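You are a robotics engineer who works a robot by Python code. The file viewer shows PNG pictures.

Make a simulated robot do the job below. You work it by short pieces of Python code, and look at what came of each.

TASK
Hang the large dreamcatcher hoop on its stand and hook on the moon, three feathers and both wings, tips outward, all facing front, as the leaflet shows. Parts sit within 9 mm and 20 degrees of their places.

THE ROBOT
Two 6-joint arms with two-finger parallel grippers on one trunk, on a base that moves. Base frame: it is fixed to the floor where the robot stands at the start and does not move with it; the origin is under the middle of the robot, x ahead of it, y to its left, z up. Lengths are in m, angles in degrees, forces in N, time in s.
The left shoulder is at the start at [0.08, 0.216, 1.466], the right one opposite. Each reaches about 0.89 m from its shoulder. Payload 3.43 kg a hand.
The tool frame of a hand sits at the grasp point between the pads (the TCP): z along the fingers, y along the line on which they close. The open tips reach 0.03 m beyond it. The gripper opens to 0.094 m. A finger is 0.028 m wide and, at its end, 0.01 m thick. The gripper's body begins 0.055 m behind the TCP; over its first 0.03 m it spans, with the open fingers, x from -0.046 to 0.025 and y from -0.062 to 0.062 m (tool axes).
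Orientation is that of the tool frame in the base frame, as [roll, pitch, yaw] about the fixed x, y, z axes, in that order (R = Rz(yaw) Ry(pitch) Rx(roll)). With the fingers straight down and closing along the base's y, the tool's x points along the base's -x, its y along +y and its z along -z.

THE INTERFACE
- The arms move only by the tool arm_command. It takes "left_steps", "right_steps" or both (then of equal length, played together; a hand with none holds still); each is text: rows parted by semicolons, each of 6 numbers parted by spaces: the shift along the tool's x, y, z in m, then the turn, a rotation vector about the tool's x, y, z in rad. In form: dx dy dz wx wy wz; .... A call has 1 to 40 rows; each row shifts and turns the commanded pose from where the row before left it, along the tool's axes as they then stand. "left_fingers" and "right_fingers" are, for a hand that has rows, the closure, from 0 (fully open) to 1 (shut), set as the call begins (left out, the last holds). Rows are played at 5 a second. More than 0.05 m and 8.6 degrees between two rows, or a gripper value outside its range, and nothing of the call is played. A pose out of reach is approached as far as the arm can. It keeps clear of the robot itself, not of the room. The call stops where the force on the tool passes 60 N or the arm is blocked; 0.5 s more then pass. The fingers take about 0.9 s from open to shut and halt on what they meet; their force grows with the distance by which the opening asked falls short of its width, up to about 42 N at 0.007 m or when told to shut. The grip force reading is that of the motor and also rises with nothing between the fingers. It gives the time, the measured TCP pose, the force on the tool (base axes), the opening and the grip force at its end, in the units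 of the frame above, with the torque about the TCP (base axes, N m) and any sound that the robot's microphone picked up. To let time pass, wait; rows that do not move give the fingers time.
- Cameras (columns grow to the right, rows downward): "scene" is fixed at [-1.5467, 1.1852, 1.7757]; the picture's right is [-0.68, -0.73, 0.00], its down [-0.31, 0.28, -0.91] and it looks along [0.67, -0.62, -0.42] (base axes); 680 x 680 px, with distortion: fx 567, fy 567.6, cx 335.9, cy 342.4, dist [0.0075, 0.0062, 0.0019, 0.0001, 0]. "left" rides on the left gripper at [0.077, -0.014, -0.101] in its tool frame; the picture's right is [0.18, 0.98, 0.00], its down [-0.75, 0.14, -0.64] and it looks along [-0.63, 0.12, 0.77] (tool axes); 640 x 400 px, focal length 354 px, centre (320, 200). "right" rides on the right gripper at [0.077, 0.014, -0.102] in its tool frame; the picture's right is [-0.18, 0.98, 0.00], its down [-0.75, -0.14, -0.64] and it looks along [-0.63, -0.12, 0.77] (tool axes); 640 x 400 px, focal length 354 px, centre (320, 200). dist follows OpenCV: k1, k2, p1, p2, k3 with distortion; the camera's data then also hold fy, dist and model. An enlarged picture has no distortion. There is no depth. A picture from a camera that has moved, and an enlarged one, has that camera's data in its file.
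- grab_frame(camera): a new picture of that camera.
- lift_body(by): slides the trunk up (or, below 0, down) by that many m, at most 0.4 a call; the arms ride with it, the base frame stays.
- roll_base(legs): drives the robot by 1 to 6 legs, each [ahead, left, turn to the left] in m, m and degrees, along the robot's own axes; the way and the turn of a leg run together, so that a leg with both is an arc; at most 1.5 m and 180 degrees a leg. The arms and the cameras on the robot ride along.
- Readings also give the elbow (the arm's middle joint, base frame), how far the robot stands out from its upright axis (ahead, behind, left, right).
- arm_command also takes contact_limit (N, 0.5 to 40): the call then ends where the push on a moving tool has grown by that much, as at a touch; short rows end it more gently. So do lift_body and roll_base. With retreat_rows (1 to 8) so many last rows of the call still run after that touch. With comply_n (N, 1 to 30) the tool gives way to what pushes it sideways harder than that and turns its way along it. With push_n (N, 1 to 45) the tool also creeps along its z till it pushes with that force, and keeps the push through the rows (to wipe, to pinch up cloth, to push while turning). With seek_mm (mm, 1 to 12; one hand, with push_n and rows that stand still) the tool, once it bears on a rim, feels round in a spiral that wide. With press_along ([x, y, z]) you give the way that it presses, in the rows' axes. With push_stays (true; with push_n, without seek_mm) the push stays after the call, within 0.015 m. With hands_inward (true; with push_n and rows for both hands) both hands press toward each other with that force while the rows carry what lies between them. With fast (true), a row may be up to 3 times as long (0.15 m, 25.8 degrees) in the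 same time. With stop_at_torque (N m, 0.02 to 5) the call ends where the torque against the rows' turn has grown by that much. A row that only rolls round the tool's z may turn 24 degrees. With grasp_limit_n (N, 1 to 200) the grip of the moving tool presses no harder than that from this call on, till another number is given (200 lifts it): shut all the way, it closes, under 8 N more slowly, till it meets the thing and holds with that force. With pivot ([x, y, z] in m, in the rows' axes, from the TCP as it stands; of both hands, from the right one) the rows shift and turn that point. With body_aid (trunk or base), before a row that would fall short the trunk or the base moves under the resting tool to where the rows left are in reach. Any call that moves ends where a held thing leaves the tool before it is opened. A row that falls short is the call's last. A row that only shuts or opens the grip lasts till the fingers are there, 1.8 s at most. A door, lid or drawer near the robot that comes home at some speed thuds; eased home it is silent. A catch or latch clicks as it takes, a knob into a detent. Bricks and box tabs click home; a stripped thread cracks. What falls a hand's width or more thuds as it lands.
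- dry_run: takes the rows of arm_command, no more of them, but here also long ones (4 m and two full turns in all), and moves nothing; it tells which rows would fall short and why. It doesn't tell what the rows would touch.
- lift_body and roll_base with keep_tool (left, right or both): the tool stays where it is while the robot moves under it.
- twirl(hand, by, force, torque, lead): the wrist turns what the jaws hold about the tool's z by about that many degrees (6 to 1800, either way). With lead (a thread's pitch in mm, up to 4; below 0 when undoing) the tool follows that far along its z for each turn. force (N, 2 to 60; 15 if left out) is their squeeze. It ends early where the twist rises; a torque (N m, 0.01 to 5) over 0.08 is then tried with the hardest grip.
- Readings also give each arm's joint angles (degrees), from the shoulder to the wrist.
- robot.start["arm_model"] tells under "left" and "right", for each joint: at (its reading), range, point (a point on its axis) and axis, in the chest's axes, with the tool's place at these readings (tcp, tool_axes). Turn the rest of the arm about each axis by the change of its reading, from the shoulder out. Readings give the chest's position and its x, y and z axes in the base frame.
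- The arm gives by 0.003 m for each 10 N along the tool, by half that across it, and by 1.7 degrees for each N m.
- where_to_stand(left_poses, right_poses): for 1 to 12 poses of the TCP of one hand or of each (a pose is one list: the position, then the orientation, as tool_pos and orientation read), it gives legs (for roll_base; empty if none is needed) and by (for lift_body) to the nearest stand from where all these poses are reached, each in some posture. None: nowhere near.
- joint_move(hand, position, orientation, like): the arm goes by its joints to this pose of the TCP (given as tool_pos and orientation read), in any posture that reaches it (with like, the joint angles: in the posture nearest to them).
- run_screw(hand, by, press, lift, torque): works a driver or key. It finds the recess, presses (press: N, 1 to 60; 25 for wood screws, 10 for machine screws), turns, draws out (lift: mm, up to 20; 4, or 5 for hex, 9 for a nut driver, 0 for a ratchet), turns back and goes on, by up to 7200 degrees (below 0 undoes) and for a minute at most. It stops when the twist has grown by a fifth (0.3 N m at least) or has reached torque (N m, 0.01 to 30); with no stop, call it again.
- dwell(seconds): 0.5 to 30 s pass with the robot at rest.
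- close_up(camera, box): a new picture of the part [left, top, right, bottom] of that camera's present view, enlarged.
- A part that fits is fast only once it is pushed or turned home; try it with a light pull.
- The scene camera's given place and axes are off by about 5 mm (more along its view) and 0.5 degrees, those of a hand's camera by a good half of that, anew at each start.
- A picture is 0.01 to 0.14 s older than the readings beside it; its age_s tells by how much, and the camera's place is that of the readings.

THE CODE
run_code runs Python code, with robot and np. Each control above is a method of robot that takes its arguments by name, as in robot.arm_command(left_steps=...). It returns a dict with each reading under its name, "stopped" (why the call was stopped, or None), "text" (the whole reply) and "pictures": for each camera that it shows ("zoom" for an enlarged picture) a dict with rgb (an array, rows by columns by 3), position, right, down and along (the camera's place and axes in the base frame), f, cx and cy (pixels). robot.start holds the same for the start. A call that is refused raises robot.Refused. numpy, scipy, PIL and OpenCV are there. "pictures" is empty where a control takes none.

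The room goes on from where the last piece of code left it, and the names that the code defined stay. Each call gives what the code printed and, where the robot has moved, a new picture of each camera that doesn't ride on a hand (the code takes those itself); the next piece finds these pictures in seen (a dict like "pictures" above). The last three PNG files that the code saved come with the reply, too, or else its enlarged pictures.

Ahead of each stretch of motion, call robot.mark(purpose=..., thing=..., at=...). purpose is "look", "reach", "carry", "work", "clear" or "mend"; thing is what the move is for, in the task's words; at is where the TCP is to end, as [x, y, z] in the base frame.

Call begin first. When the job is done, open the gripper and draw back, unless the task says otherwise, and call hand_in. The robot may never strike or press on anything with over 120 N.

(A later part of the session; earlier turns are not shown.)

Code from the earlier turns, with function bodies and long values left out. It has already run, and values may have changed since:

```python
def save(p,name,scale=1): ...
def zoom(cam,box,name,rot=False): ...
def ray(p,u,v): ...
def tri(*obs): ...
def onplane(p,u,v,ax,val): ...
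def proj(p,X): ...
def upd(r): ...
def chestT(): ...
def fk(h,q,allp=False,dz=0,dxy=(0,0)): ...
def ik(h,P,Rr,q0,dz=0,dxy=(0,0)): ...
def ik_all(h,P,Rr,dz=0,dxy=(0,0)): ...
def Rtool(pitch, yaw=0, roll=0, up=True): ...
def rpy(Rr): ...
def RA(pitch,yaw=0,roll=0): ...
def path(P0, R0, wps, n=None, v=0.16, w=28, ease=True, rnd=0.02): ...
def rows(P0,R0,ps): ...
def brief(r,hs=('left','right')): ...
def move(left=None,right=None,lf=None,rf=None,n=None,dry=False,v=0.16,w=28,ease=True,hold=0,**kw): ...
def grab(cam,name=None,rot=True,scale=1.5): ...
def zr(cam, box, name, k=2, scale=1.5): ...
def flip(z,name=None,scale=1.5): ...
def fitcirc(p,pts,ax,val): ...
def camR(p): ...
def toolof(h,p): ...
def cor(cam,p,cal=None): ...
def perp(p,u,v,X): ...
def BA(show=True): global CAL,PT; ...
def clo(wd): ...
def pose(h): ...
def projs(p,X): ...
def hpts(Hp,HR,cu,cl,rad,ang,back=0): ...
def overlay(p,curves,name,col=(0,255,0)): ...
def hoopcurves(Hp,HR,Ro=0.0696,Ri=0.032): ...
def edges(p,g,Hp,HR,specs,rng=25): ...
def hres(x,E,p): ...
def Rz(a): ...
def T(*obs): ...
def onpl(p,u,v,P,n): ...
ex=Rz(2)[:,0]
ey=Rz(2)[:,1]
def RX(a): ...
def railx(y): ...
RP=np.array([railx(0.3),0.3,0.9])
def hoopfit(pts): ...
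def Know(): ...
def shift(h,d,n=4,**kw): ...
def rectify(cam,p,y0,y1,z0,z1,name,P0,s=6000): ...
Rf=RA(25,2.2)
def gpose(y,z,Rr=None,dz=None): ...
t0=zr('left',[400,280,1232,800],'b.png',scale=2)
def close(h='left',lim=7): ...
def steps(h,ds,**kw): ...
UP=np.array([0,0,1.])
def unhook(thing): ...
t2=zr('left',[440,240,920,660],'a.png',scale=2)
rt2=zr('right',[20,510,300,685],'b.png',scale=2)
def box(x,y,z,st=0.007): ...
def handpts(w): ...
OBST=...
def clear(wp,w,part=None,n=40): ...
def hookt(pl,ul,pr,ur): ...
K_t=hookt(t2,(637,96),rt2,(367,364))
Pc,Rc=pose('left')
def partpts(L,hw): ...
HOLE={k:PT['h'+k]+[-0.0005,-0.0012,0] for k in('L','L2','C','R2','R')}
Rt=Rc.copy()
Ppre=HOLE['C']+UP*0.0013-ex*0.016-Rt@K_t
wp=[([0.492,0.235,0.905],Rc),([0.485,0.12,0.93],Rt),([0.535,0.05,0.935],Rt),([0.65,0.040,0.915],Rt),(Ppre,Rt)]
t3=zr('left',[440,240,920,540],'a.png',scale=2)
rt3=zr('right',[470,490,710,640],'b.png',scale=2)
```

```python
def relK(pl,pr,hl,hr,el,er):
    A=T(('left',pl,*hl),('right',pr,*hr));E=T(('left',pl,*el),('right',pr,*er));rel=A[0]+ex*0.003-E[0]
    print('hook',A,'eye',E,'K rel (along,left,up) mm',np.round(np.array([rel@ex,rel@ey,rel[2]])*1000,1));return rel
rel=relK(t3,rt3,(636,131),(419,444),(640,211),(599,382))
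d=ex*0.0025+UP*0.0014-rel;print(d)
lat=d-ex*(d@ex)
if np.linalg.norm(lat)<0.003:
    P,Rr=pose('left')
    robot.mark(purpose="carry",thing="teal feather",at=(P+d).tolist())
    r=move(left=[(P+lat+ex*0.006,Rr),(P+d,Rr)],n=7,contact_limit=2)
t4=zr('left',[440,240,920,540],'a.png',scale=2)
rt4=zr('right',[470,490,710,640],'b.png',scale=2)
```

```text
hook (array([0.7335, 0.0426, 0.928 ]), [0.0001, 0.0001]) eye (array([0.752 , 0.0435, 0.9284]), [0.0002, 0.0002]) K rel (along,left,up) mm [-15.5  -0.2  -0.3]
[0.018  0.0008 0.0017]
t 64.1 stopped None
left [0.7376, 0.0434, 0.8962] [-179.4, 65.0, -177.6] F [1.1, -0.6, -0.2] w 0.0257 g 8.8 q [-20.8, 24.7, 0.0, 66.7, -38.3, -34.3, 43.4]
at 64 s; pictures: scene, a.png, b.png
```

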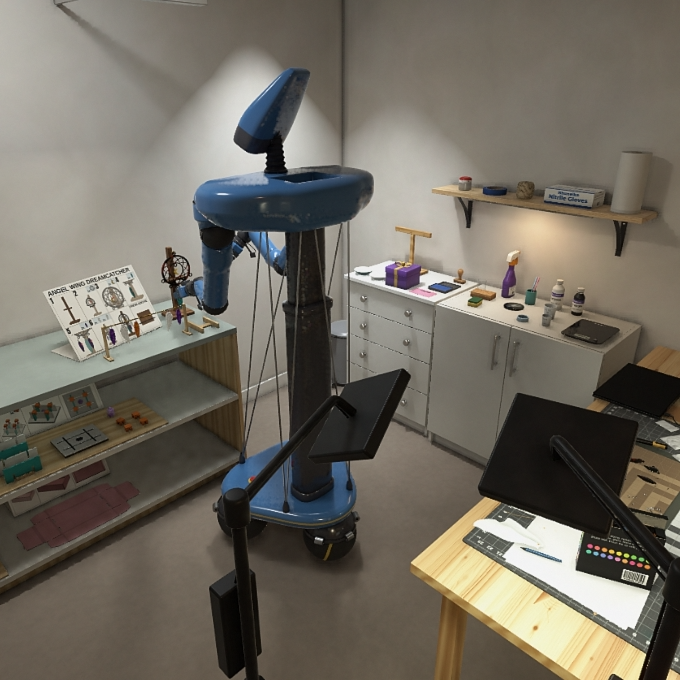

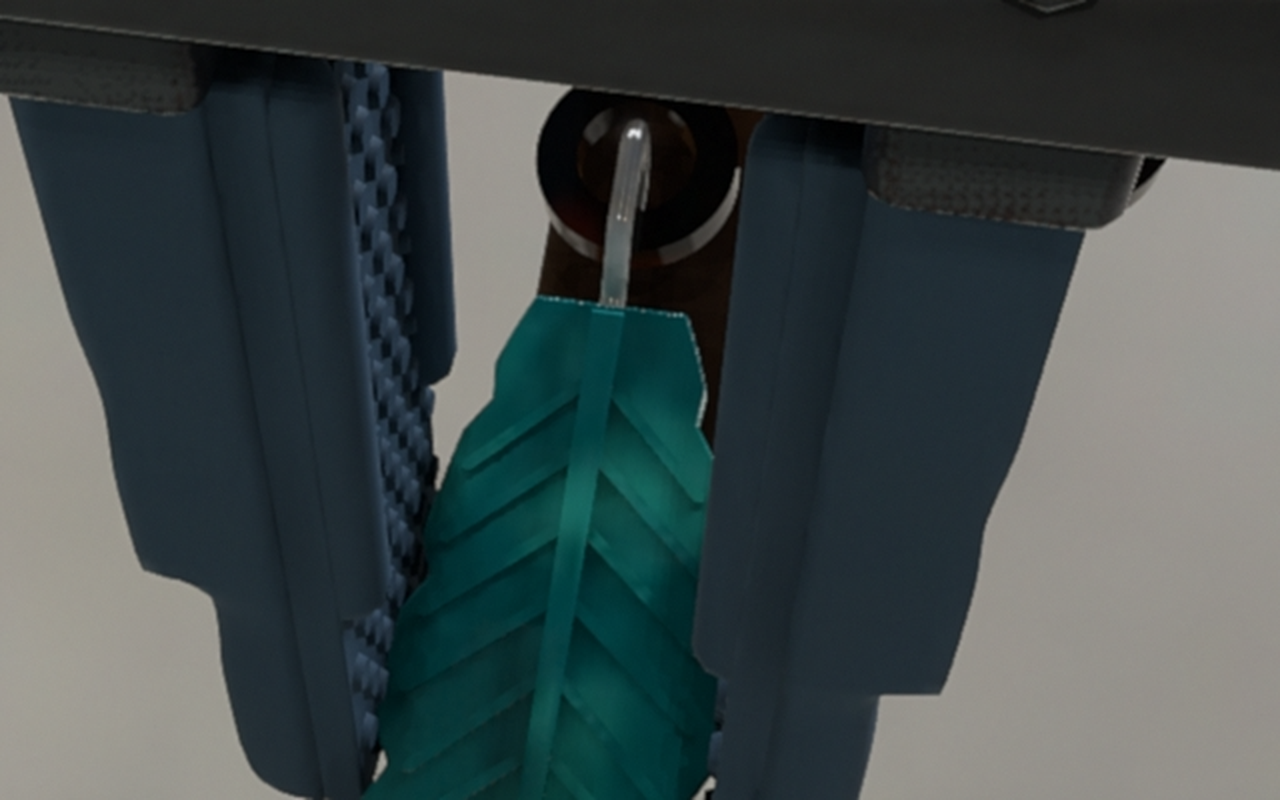

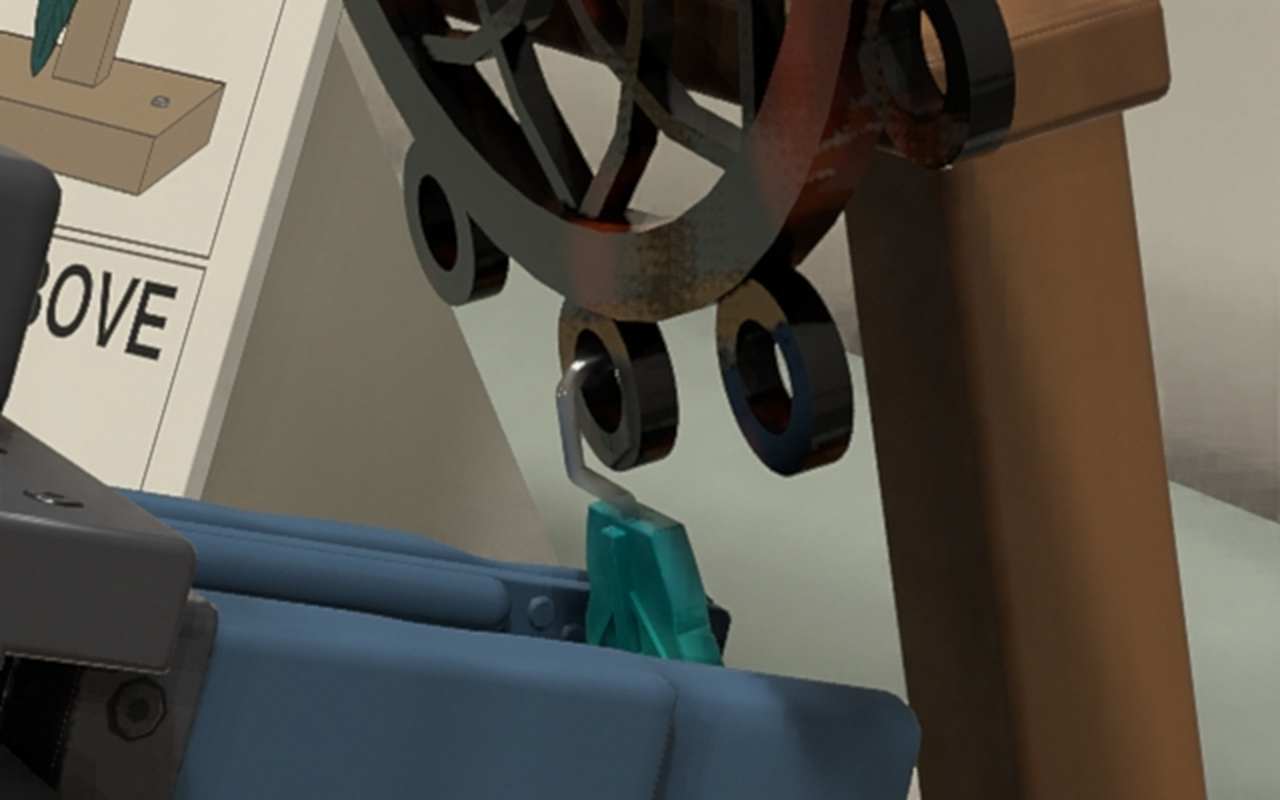

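```python
rel=relK(t4,rt4,(636,131),(580,368),(637,156),(599,382))
def seat(rel):
    d=ex*0.0023-UP*0.0030-rel;d=d-ey*(d@ey)*0.7
    if abs(d@ex)<0.0006:d=d-ex*(d@ex)
    print(d);return shift('left',d,n=3,contact_limit=2)
r=seat(rel)
t5=zr('left',[440,240,920,540],'a.png',scale=1.5)
rt5=zr('right',[470,490,710,640],'b.png',scale=2)
```

```text
hook (array([0.7506, 0.0436, 0.9298]), [0.0005, 0.0005]) eye (array([0.7521, 0.0433, 0.9281]), [0.0004, 0.0004]) K rel (along,left,up) mm [1.5 0.3 1.6]
[ 0.0008 -0.0001 -0.0046]
t 65.2 stopped None
left [0.7364, 0.0422, 0.8909] [-179.4, 65.0, -177.6] F [0.1, -0.1, 0.3] w 0.0257 g 8.4 q [-20.8, 24.8, 0.0, 65.6, -39.1, -33.5, 44.4]
at 65 s; pictures: scene, a.png, b.png
```

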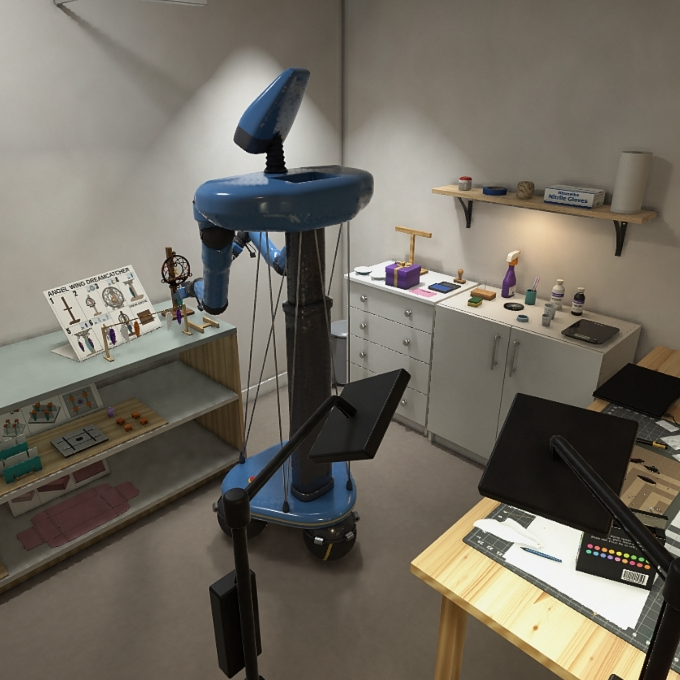

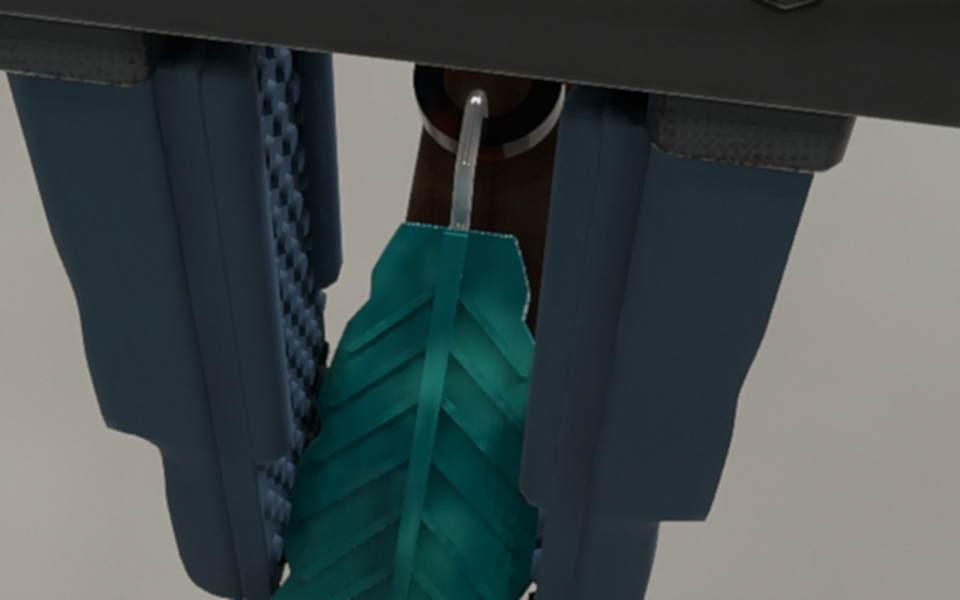

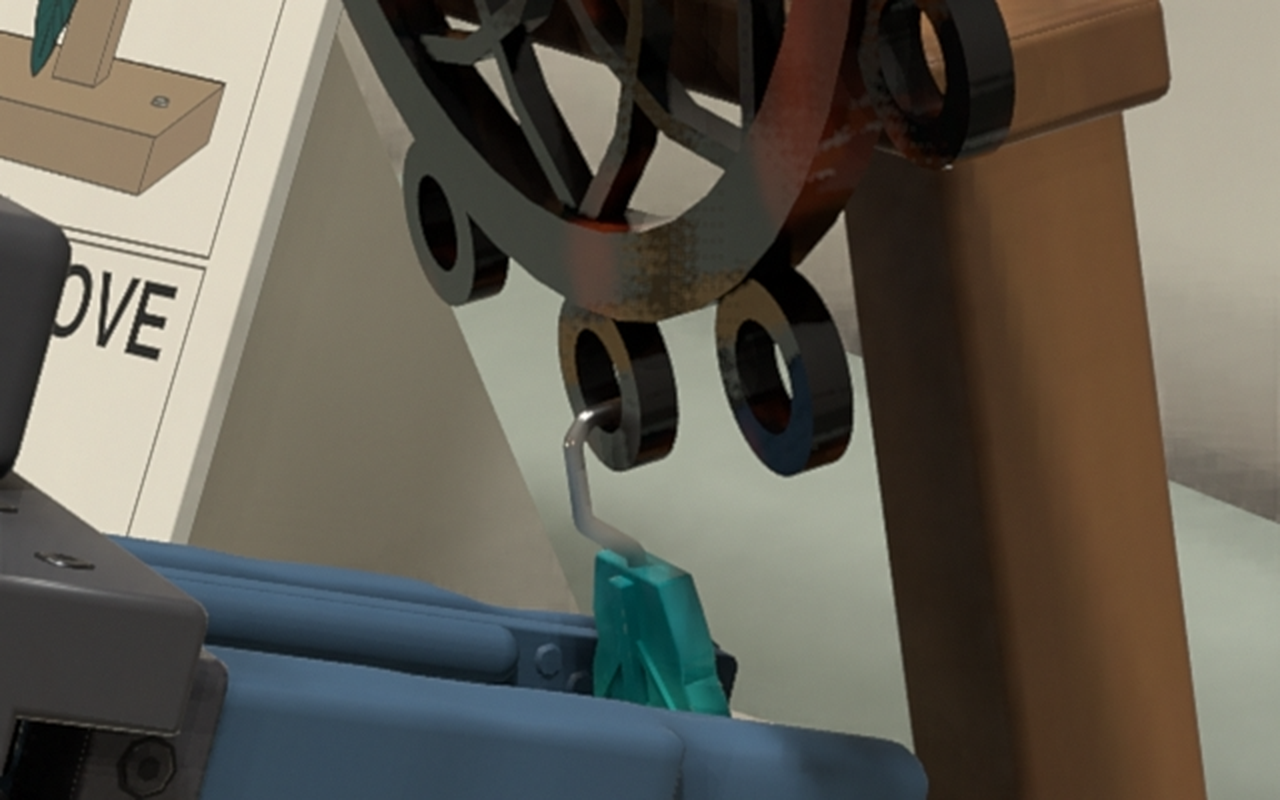

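```python
def release(thing,w,back=0.034):
    P,Rr=pose('left');e=P-Rr[:,2]*back
    robot.mark(purpose="clear",thing=thing,at=e.tolist())
    z='0 0 0 0 0 0'
    r=upd(robot.arm_command(left_steps=z,left_fingers=clo(w)));brief(r,('left',))
    if r['left_gripper_width']>w-0.002:
        r=move(left=[(e,Rr)],n=7,contact_limit=2)
    return r
r=release("teal feather",0.035)
t6=zr('left',[300,280,1132,800],'b.png',scale=1.5)
rt6=zr('right',[400,420,900,800],'c.png',scale=2)
rectify('left',t0,0.13,0.23,0.815,0.925,'a.png',RP-0.002*ex,s=8000)
```

```text
t 65.8 stopped None
left [0.7367, 0.0423, 0.8911] [-179.4, 65.0, -177.5] F [-0.5, -0.3, -0.3] w 0.035 g 0.0 q [-20.7, 24.8, 0.0, 65.5, -39.0, -33.5, 44.3]
t 67.9 stopped None
left [0.706, 0.041, 0.9049] [-179.4, 65.0, -177.7] F [-0.4, -0.5, -0.2] w 0.035 g 0.1 q [-22.3, 19.4, 0.0, 76.3, -36.3, -38.6, 40.8]
at 68 s; pictures: scene, b.png, c.png, a.png
```

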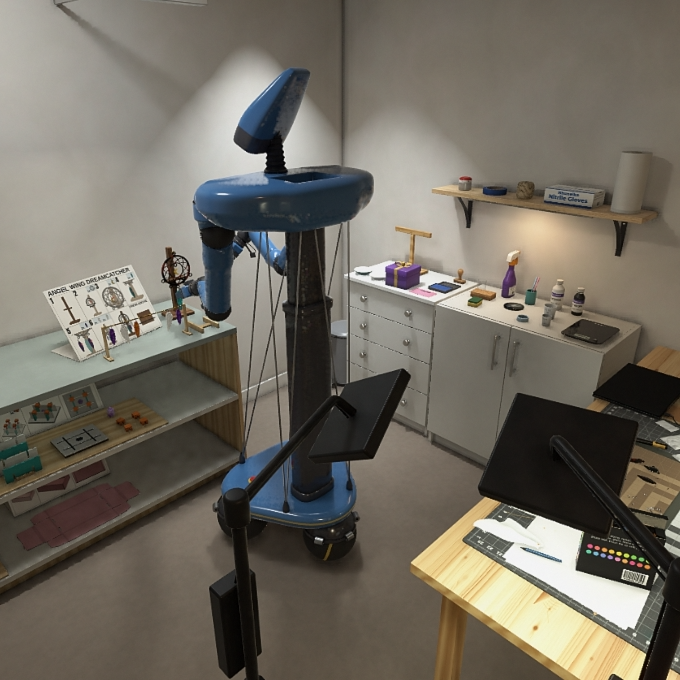

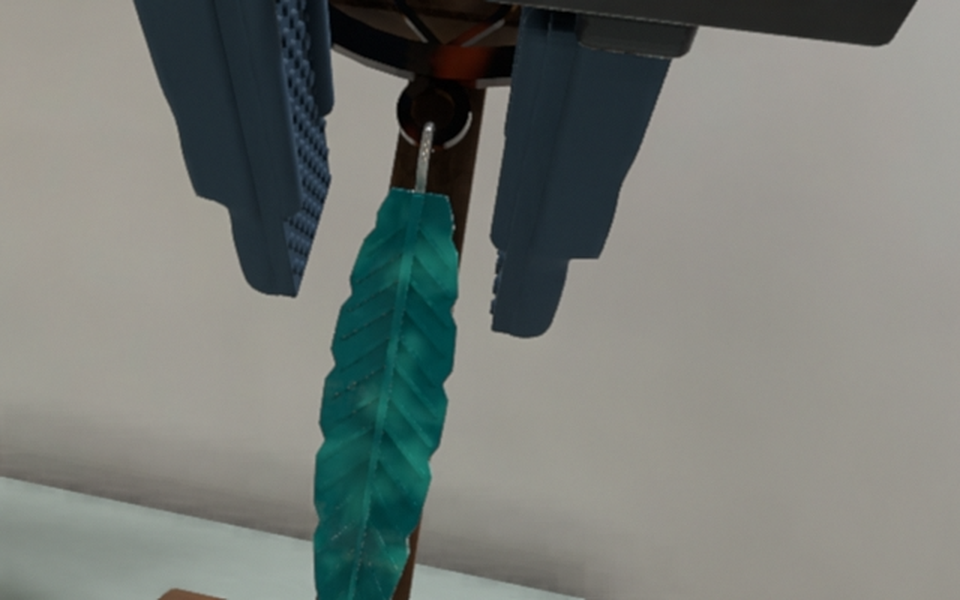

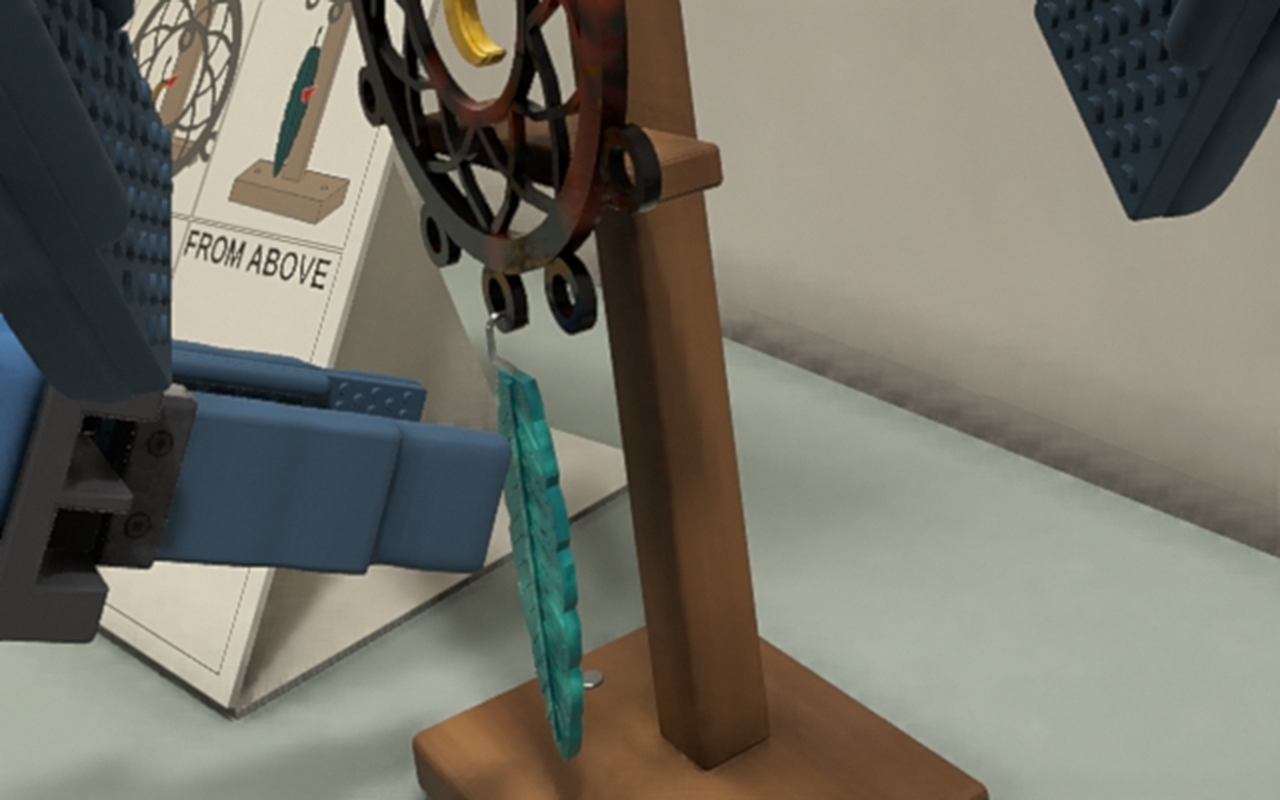

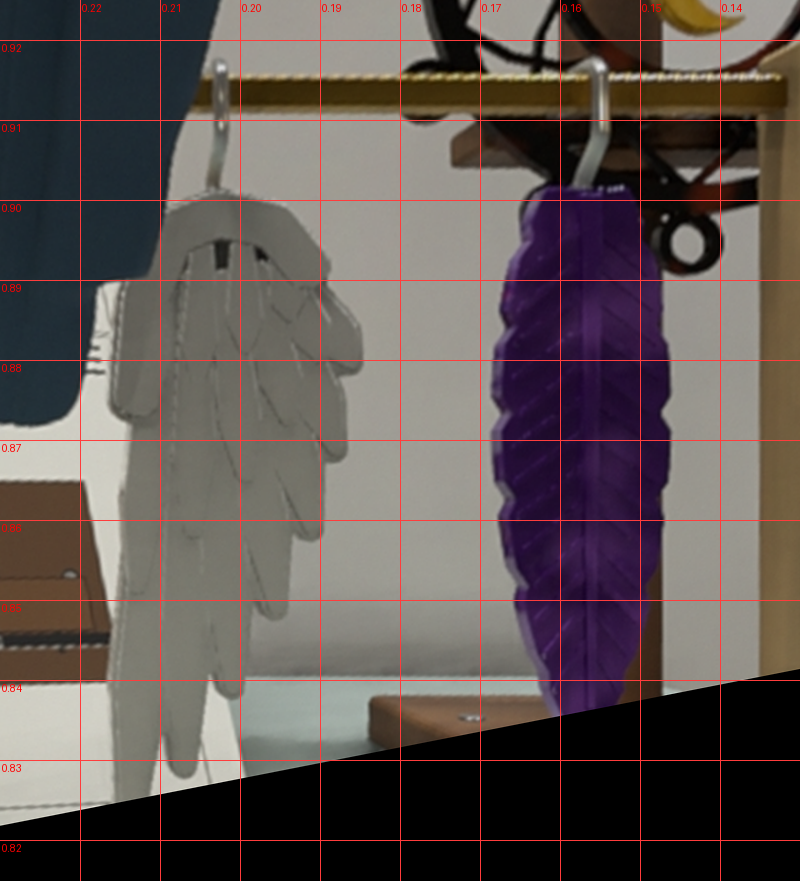

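```python
Gp=gpose(0.1565,0.8765);pre=Gp-Rf[:,2]*0.033;print(Gp,pre)
wp=[([0.62,0.04,0.925],Rf),([0.52,0.052,0.93],Rf),([0.487,0.115,0.912],Rf),(pre,Rf)]
clear(wp,0.035)
robot.mark(purpose="reach",thing="purple feather",at=pre.tolist())
r=move(left=wp,n=17,lf=clo(0.029))
q0=zr('left',[300,280,1132,800],'b.png',scale=2)
rectify('left',q0,0.10,0.23,0.815,0.925,'a.png',RP-0.002*ex,s=8000)
print(pose('left')[0])
```

```text
[0.5386 0.1558 0.8847] [0.5087 0.1547 0.8987]
('fing', 'rail') (np.float64(0.0), [0.504, 0.15, 0.9])
('fing', 'postR') (np.float64(0.0081), [0.509, 0.155, 0.899])
t 71.5 stopped None
left [0.5091, 0.1561, 0.8982] [179.9, 65.1, -177.9] F [0.5, 0.0, -0.6] w 0.0288 g 0.0 q [-15.3, -16.6, 0.0, 116.1, -26.1, -38.4, 28.5]
[0.5088 0.1553 0.8985]
at 72 s; pictures: scene, b.png, a.png
```

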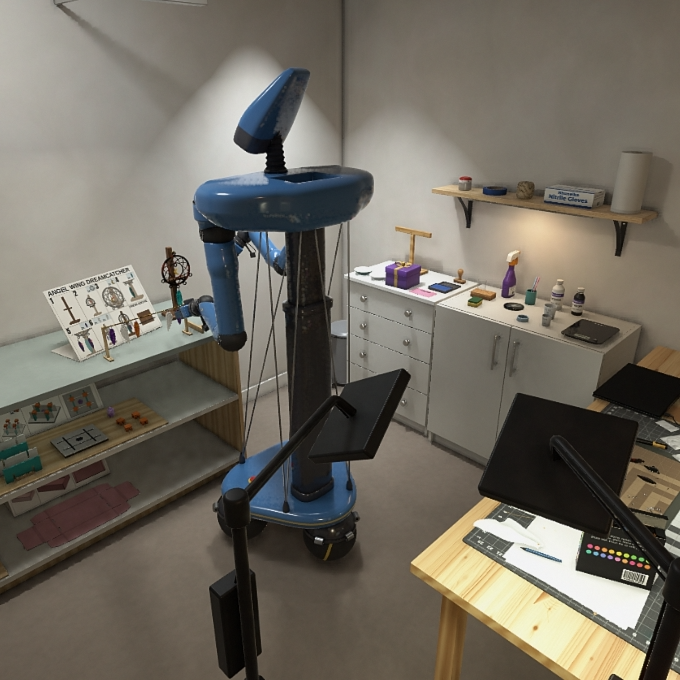

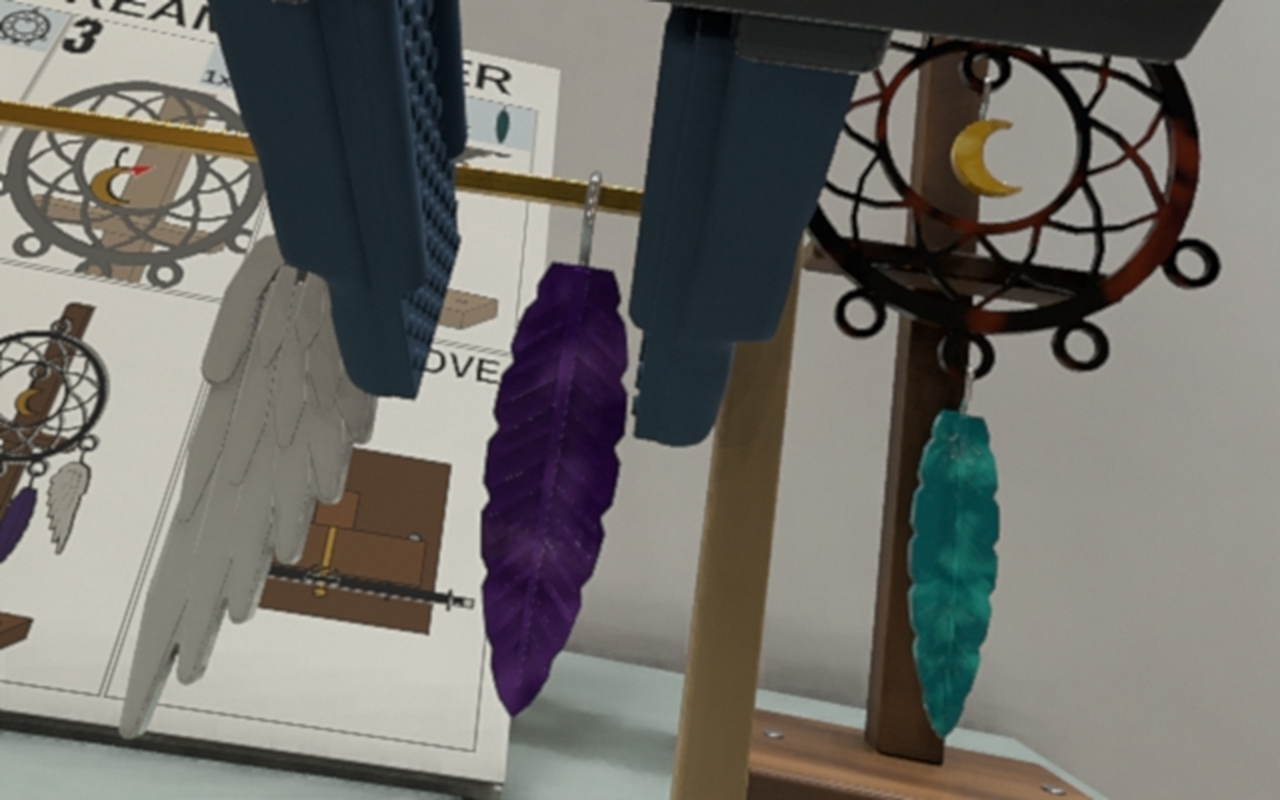

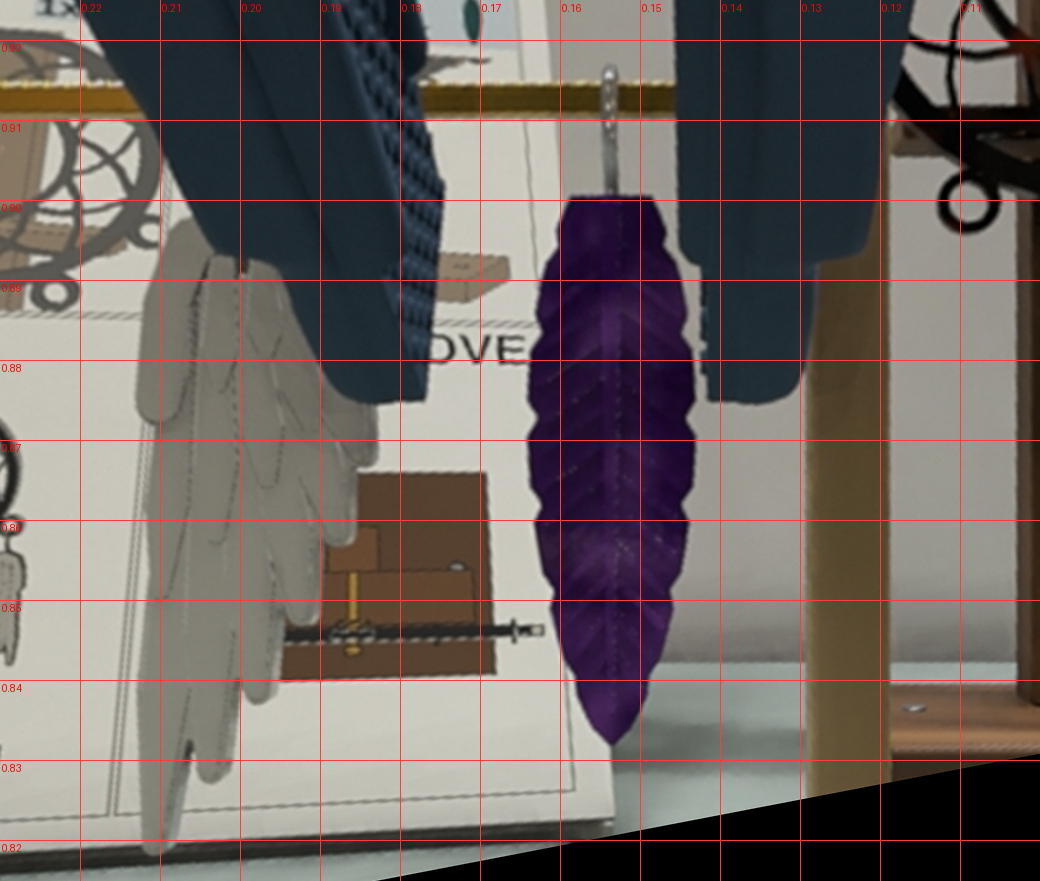

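```python
P,Rr=pose('left')
Gp=gpose(0.1540,0.8765)
robot.mark(purpose="reach",thing="purple feather",at=Gp.tolist())
r=steps('left',[Rr[:,2]*0.003-ey*0.001,Rr[:,2]*0.004-ey*0.001,Rr[:,2]*0.003],left_fingers=clo(0.0255))
q1=zr('left',[440,380,920,680],'b.png',scale=2)
rectify('left',q1,0.11,0.20,0.85,0.91,'a.png',RP-0.002*ex,s=12000)
print(pose('left')[0],Gp)
```

```text
t 72.6 stopped None
left [0.5155, 0.1546, 0.8944] [179.9, 65.1, -177.9] F [0.6, 0.2, -0.3] w 0.0269 g 0.0 q [-15.4, -15.3, 0.0, 114.5, -26.4, -38.2, 28.9]
[0.5175 0.1537 0.8948] [0.5387 0.1533 0.8847]
at 73 s; pictures: scene, b.png, a.png
```

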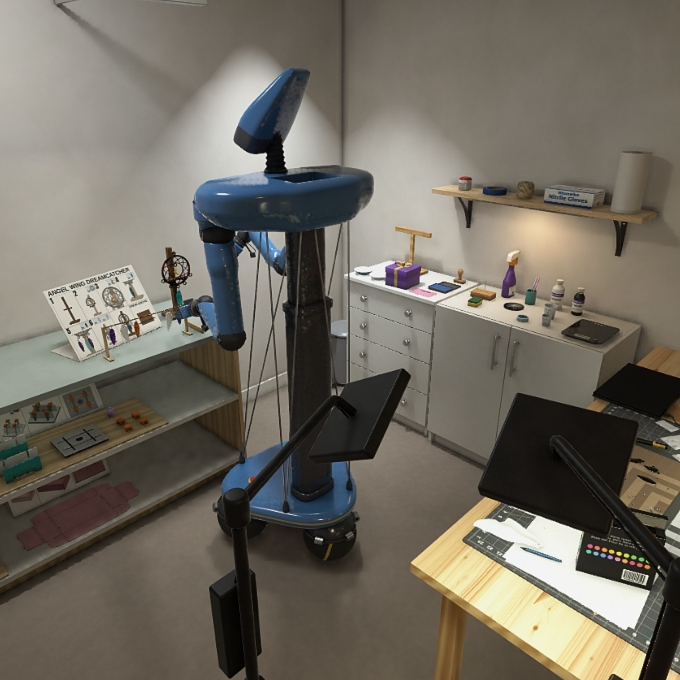

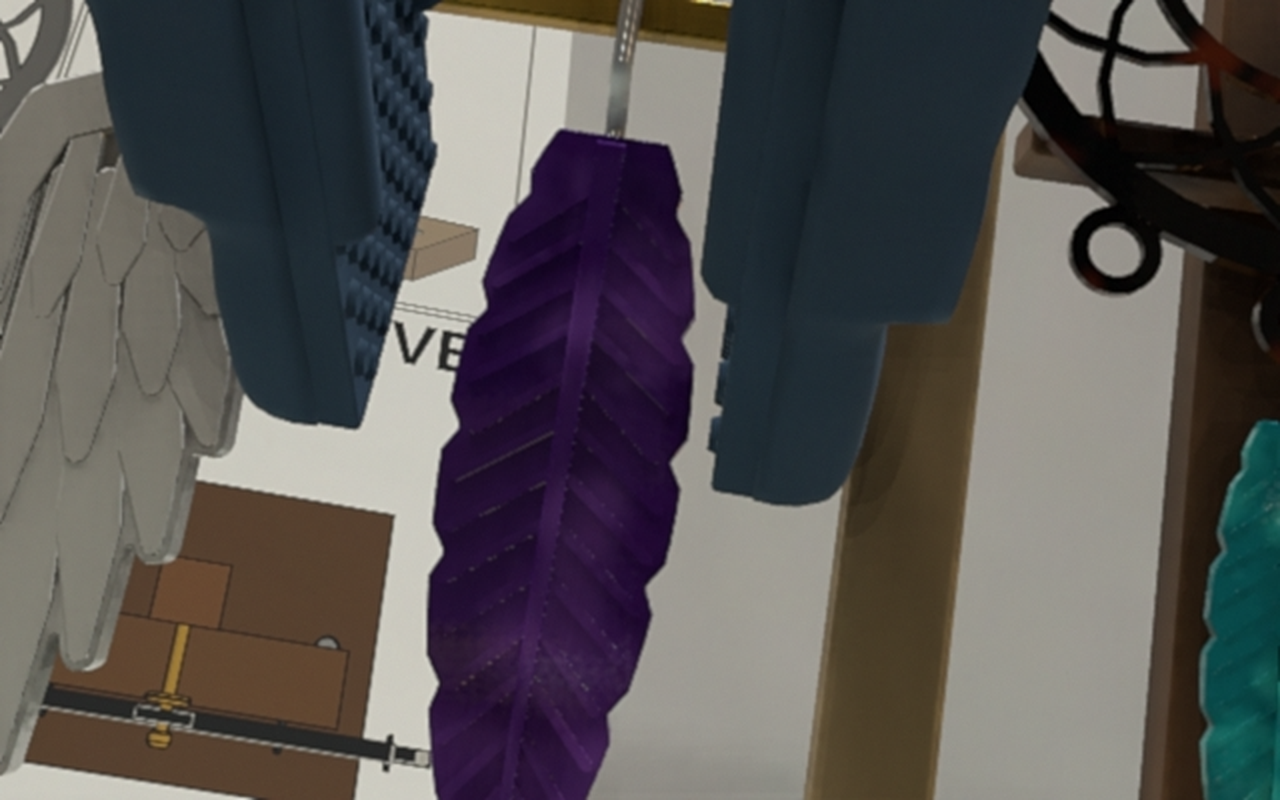

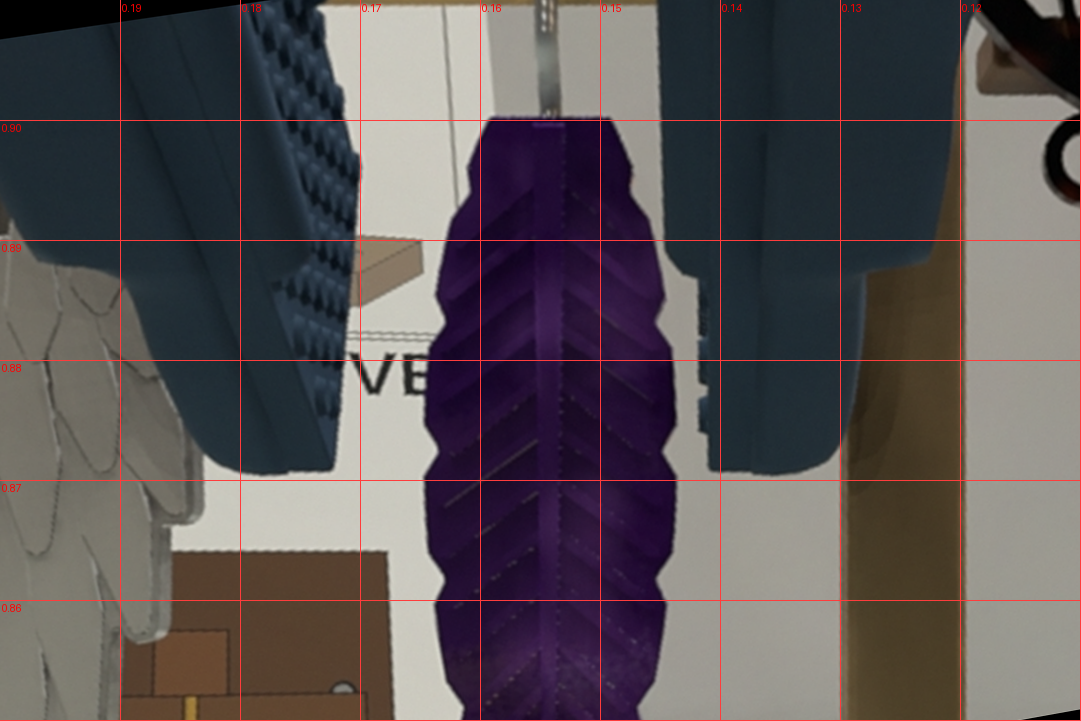

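```python
P,Rr=pose('left');zt_=Rr[:,2]
r=steps('left',[zt_*0.004,zt_*0.005,zt_*0.005,zt_*0.005,zt_*0.0045],contact_limit=2)
print(pose('left')[0],Gp)
q2=zr('left',[440,240,920,660],'c.png',scale=1.5)
if r['stopped'] is None: r=close()
q3=zr('left',[440,240,920,660],'a.png',scale=2)
rq3=zr('right',[20,540,300,715],'b.png',scale=2)
```

```text
t 74.3 stopped None
left [0.5392, 0.1544, 0.8856] [179.9, 65.1, -177.9] F [-1.1, 0.7, 0.2] w 0.025 g 0.1 q [-14.1, -11.9, 0.0, 109.8, -25.5, -36.5, 28.0]
[0.5387 0.1541 0.885 ] [0.5387 0.1533 0.8847]
t 75.6 stopped None
left [0.5396, 0.1543, 0.8852] [179.9, 65.1, -177.9] F [0.0, -0.4, 0.6] w 0.0208 g 8.4 q [-14.1, -11.9, 0.0, 109.7, -25.5, -36.4, 28.0]
at 76 s; pictures: scene, c.png, a.png, b.png
```

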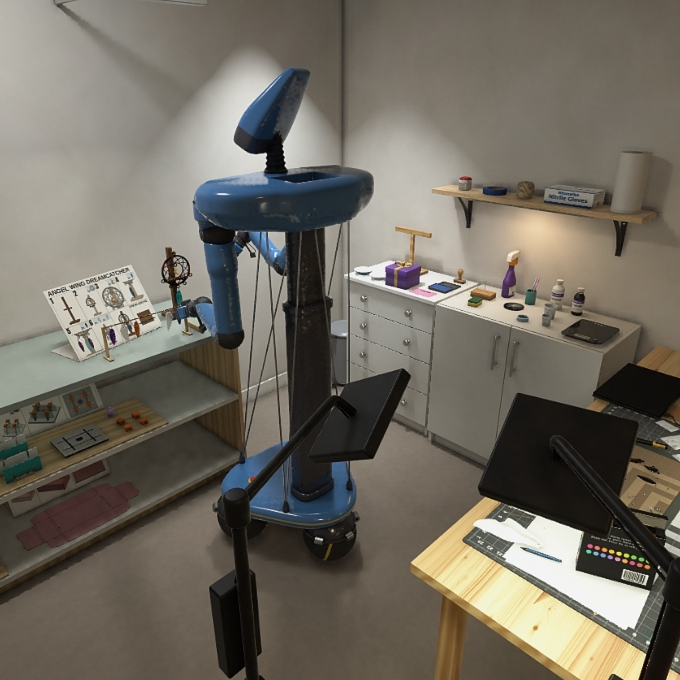

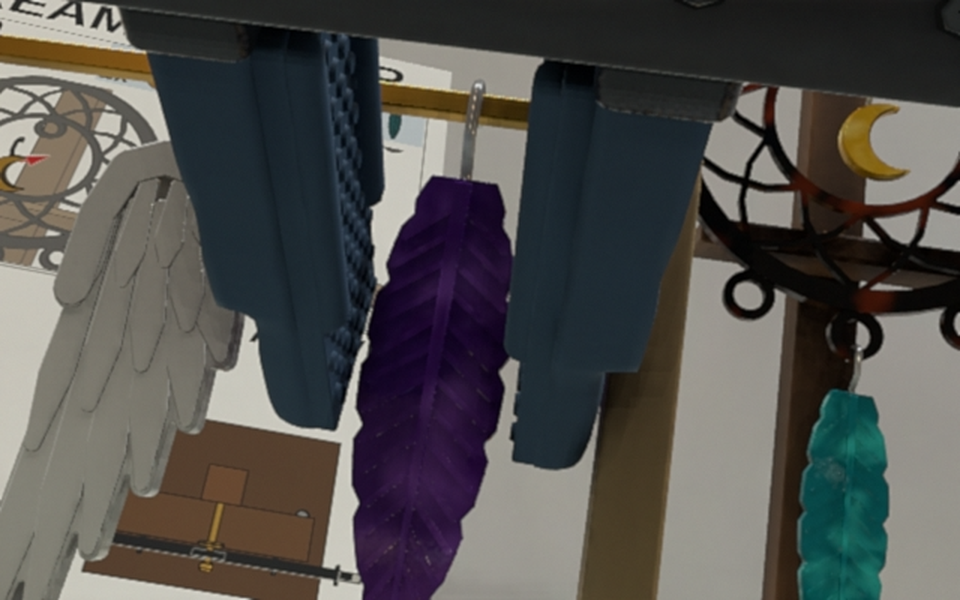

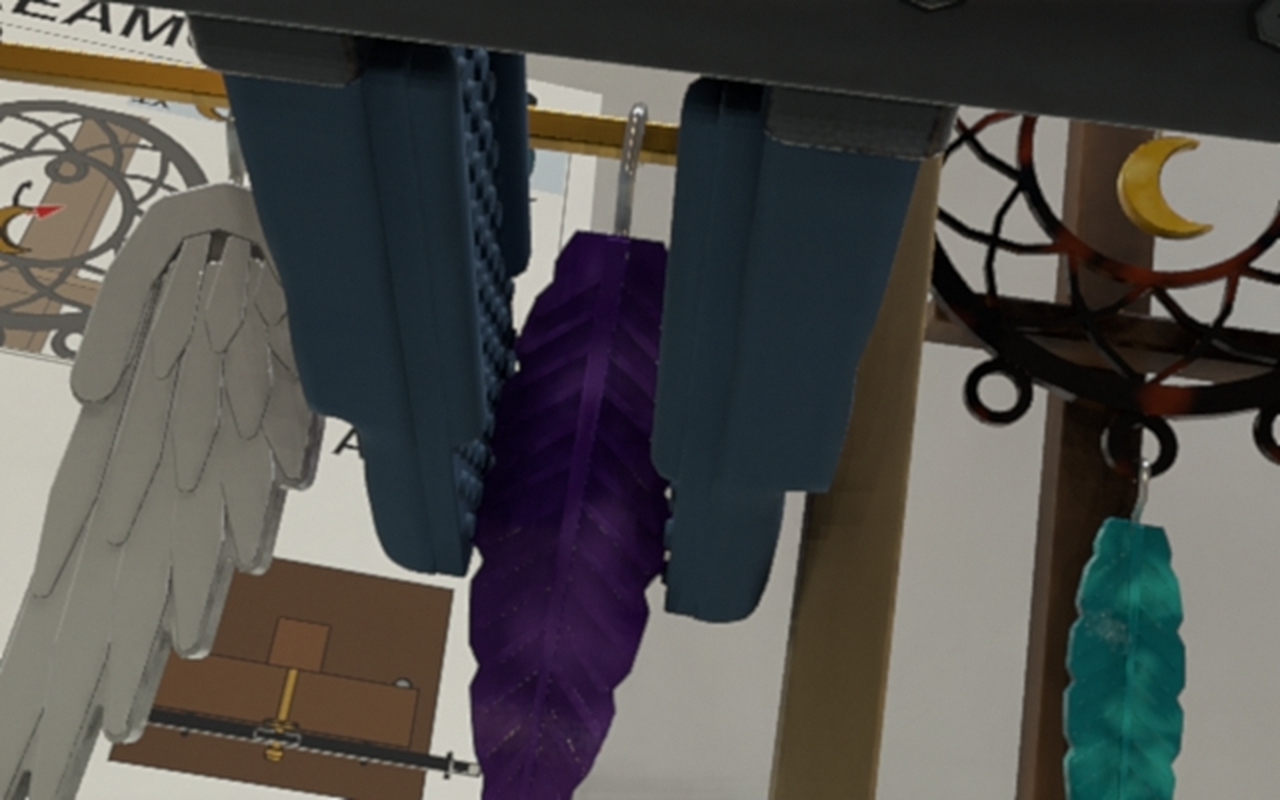

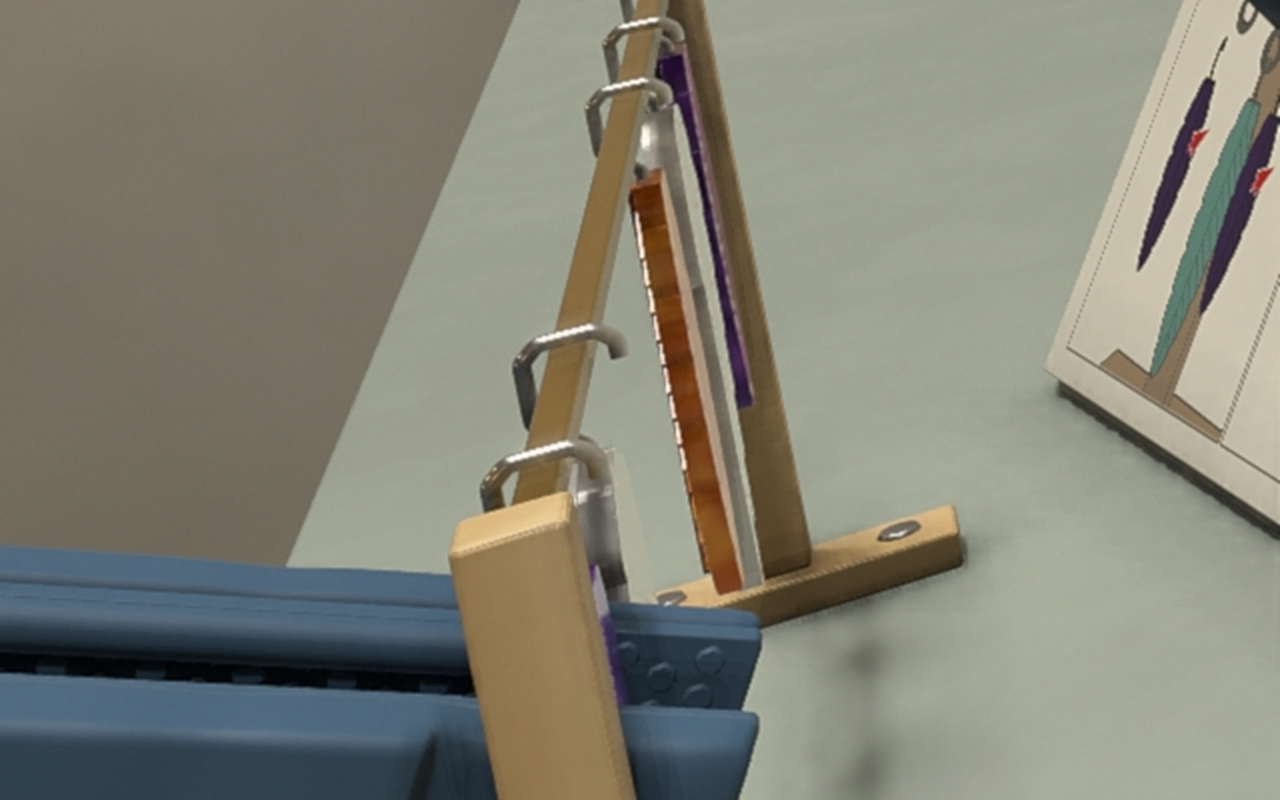

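```python
r=unhook("purple feather")
q4=zr('left',[440,240,920,660],'a.png',scale=2)
rq4=zr('right',[20,540,300,715],'b.png',scale=2)
```

```text
t 77.6 stopped None
left [0.5175, 0.1538, 0.8931] [179.9, 65.1, -177.9] F [0.2, -0.4, 0.2] w 0.0208 g 8.2 q [-15.3, -15.0, 0.0, 113.8, -26.5, -37.8, 29.0]
[-0.0197 -0.0002  0.0087]
at 78 s; pictures: scene, a.png, b.png
```

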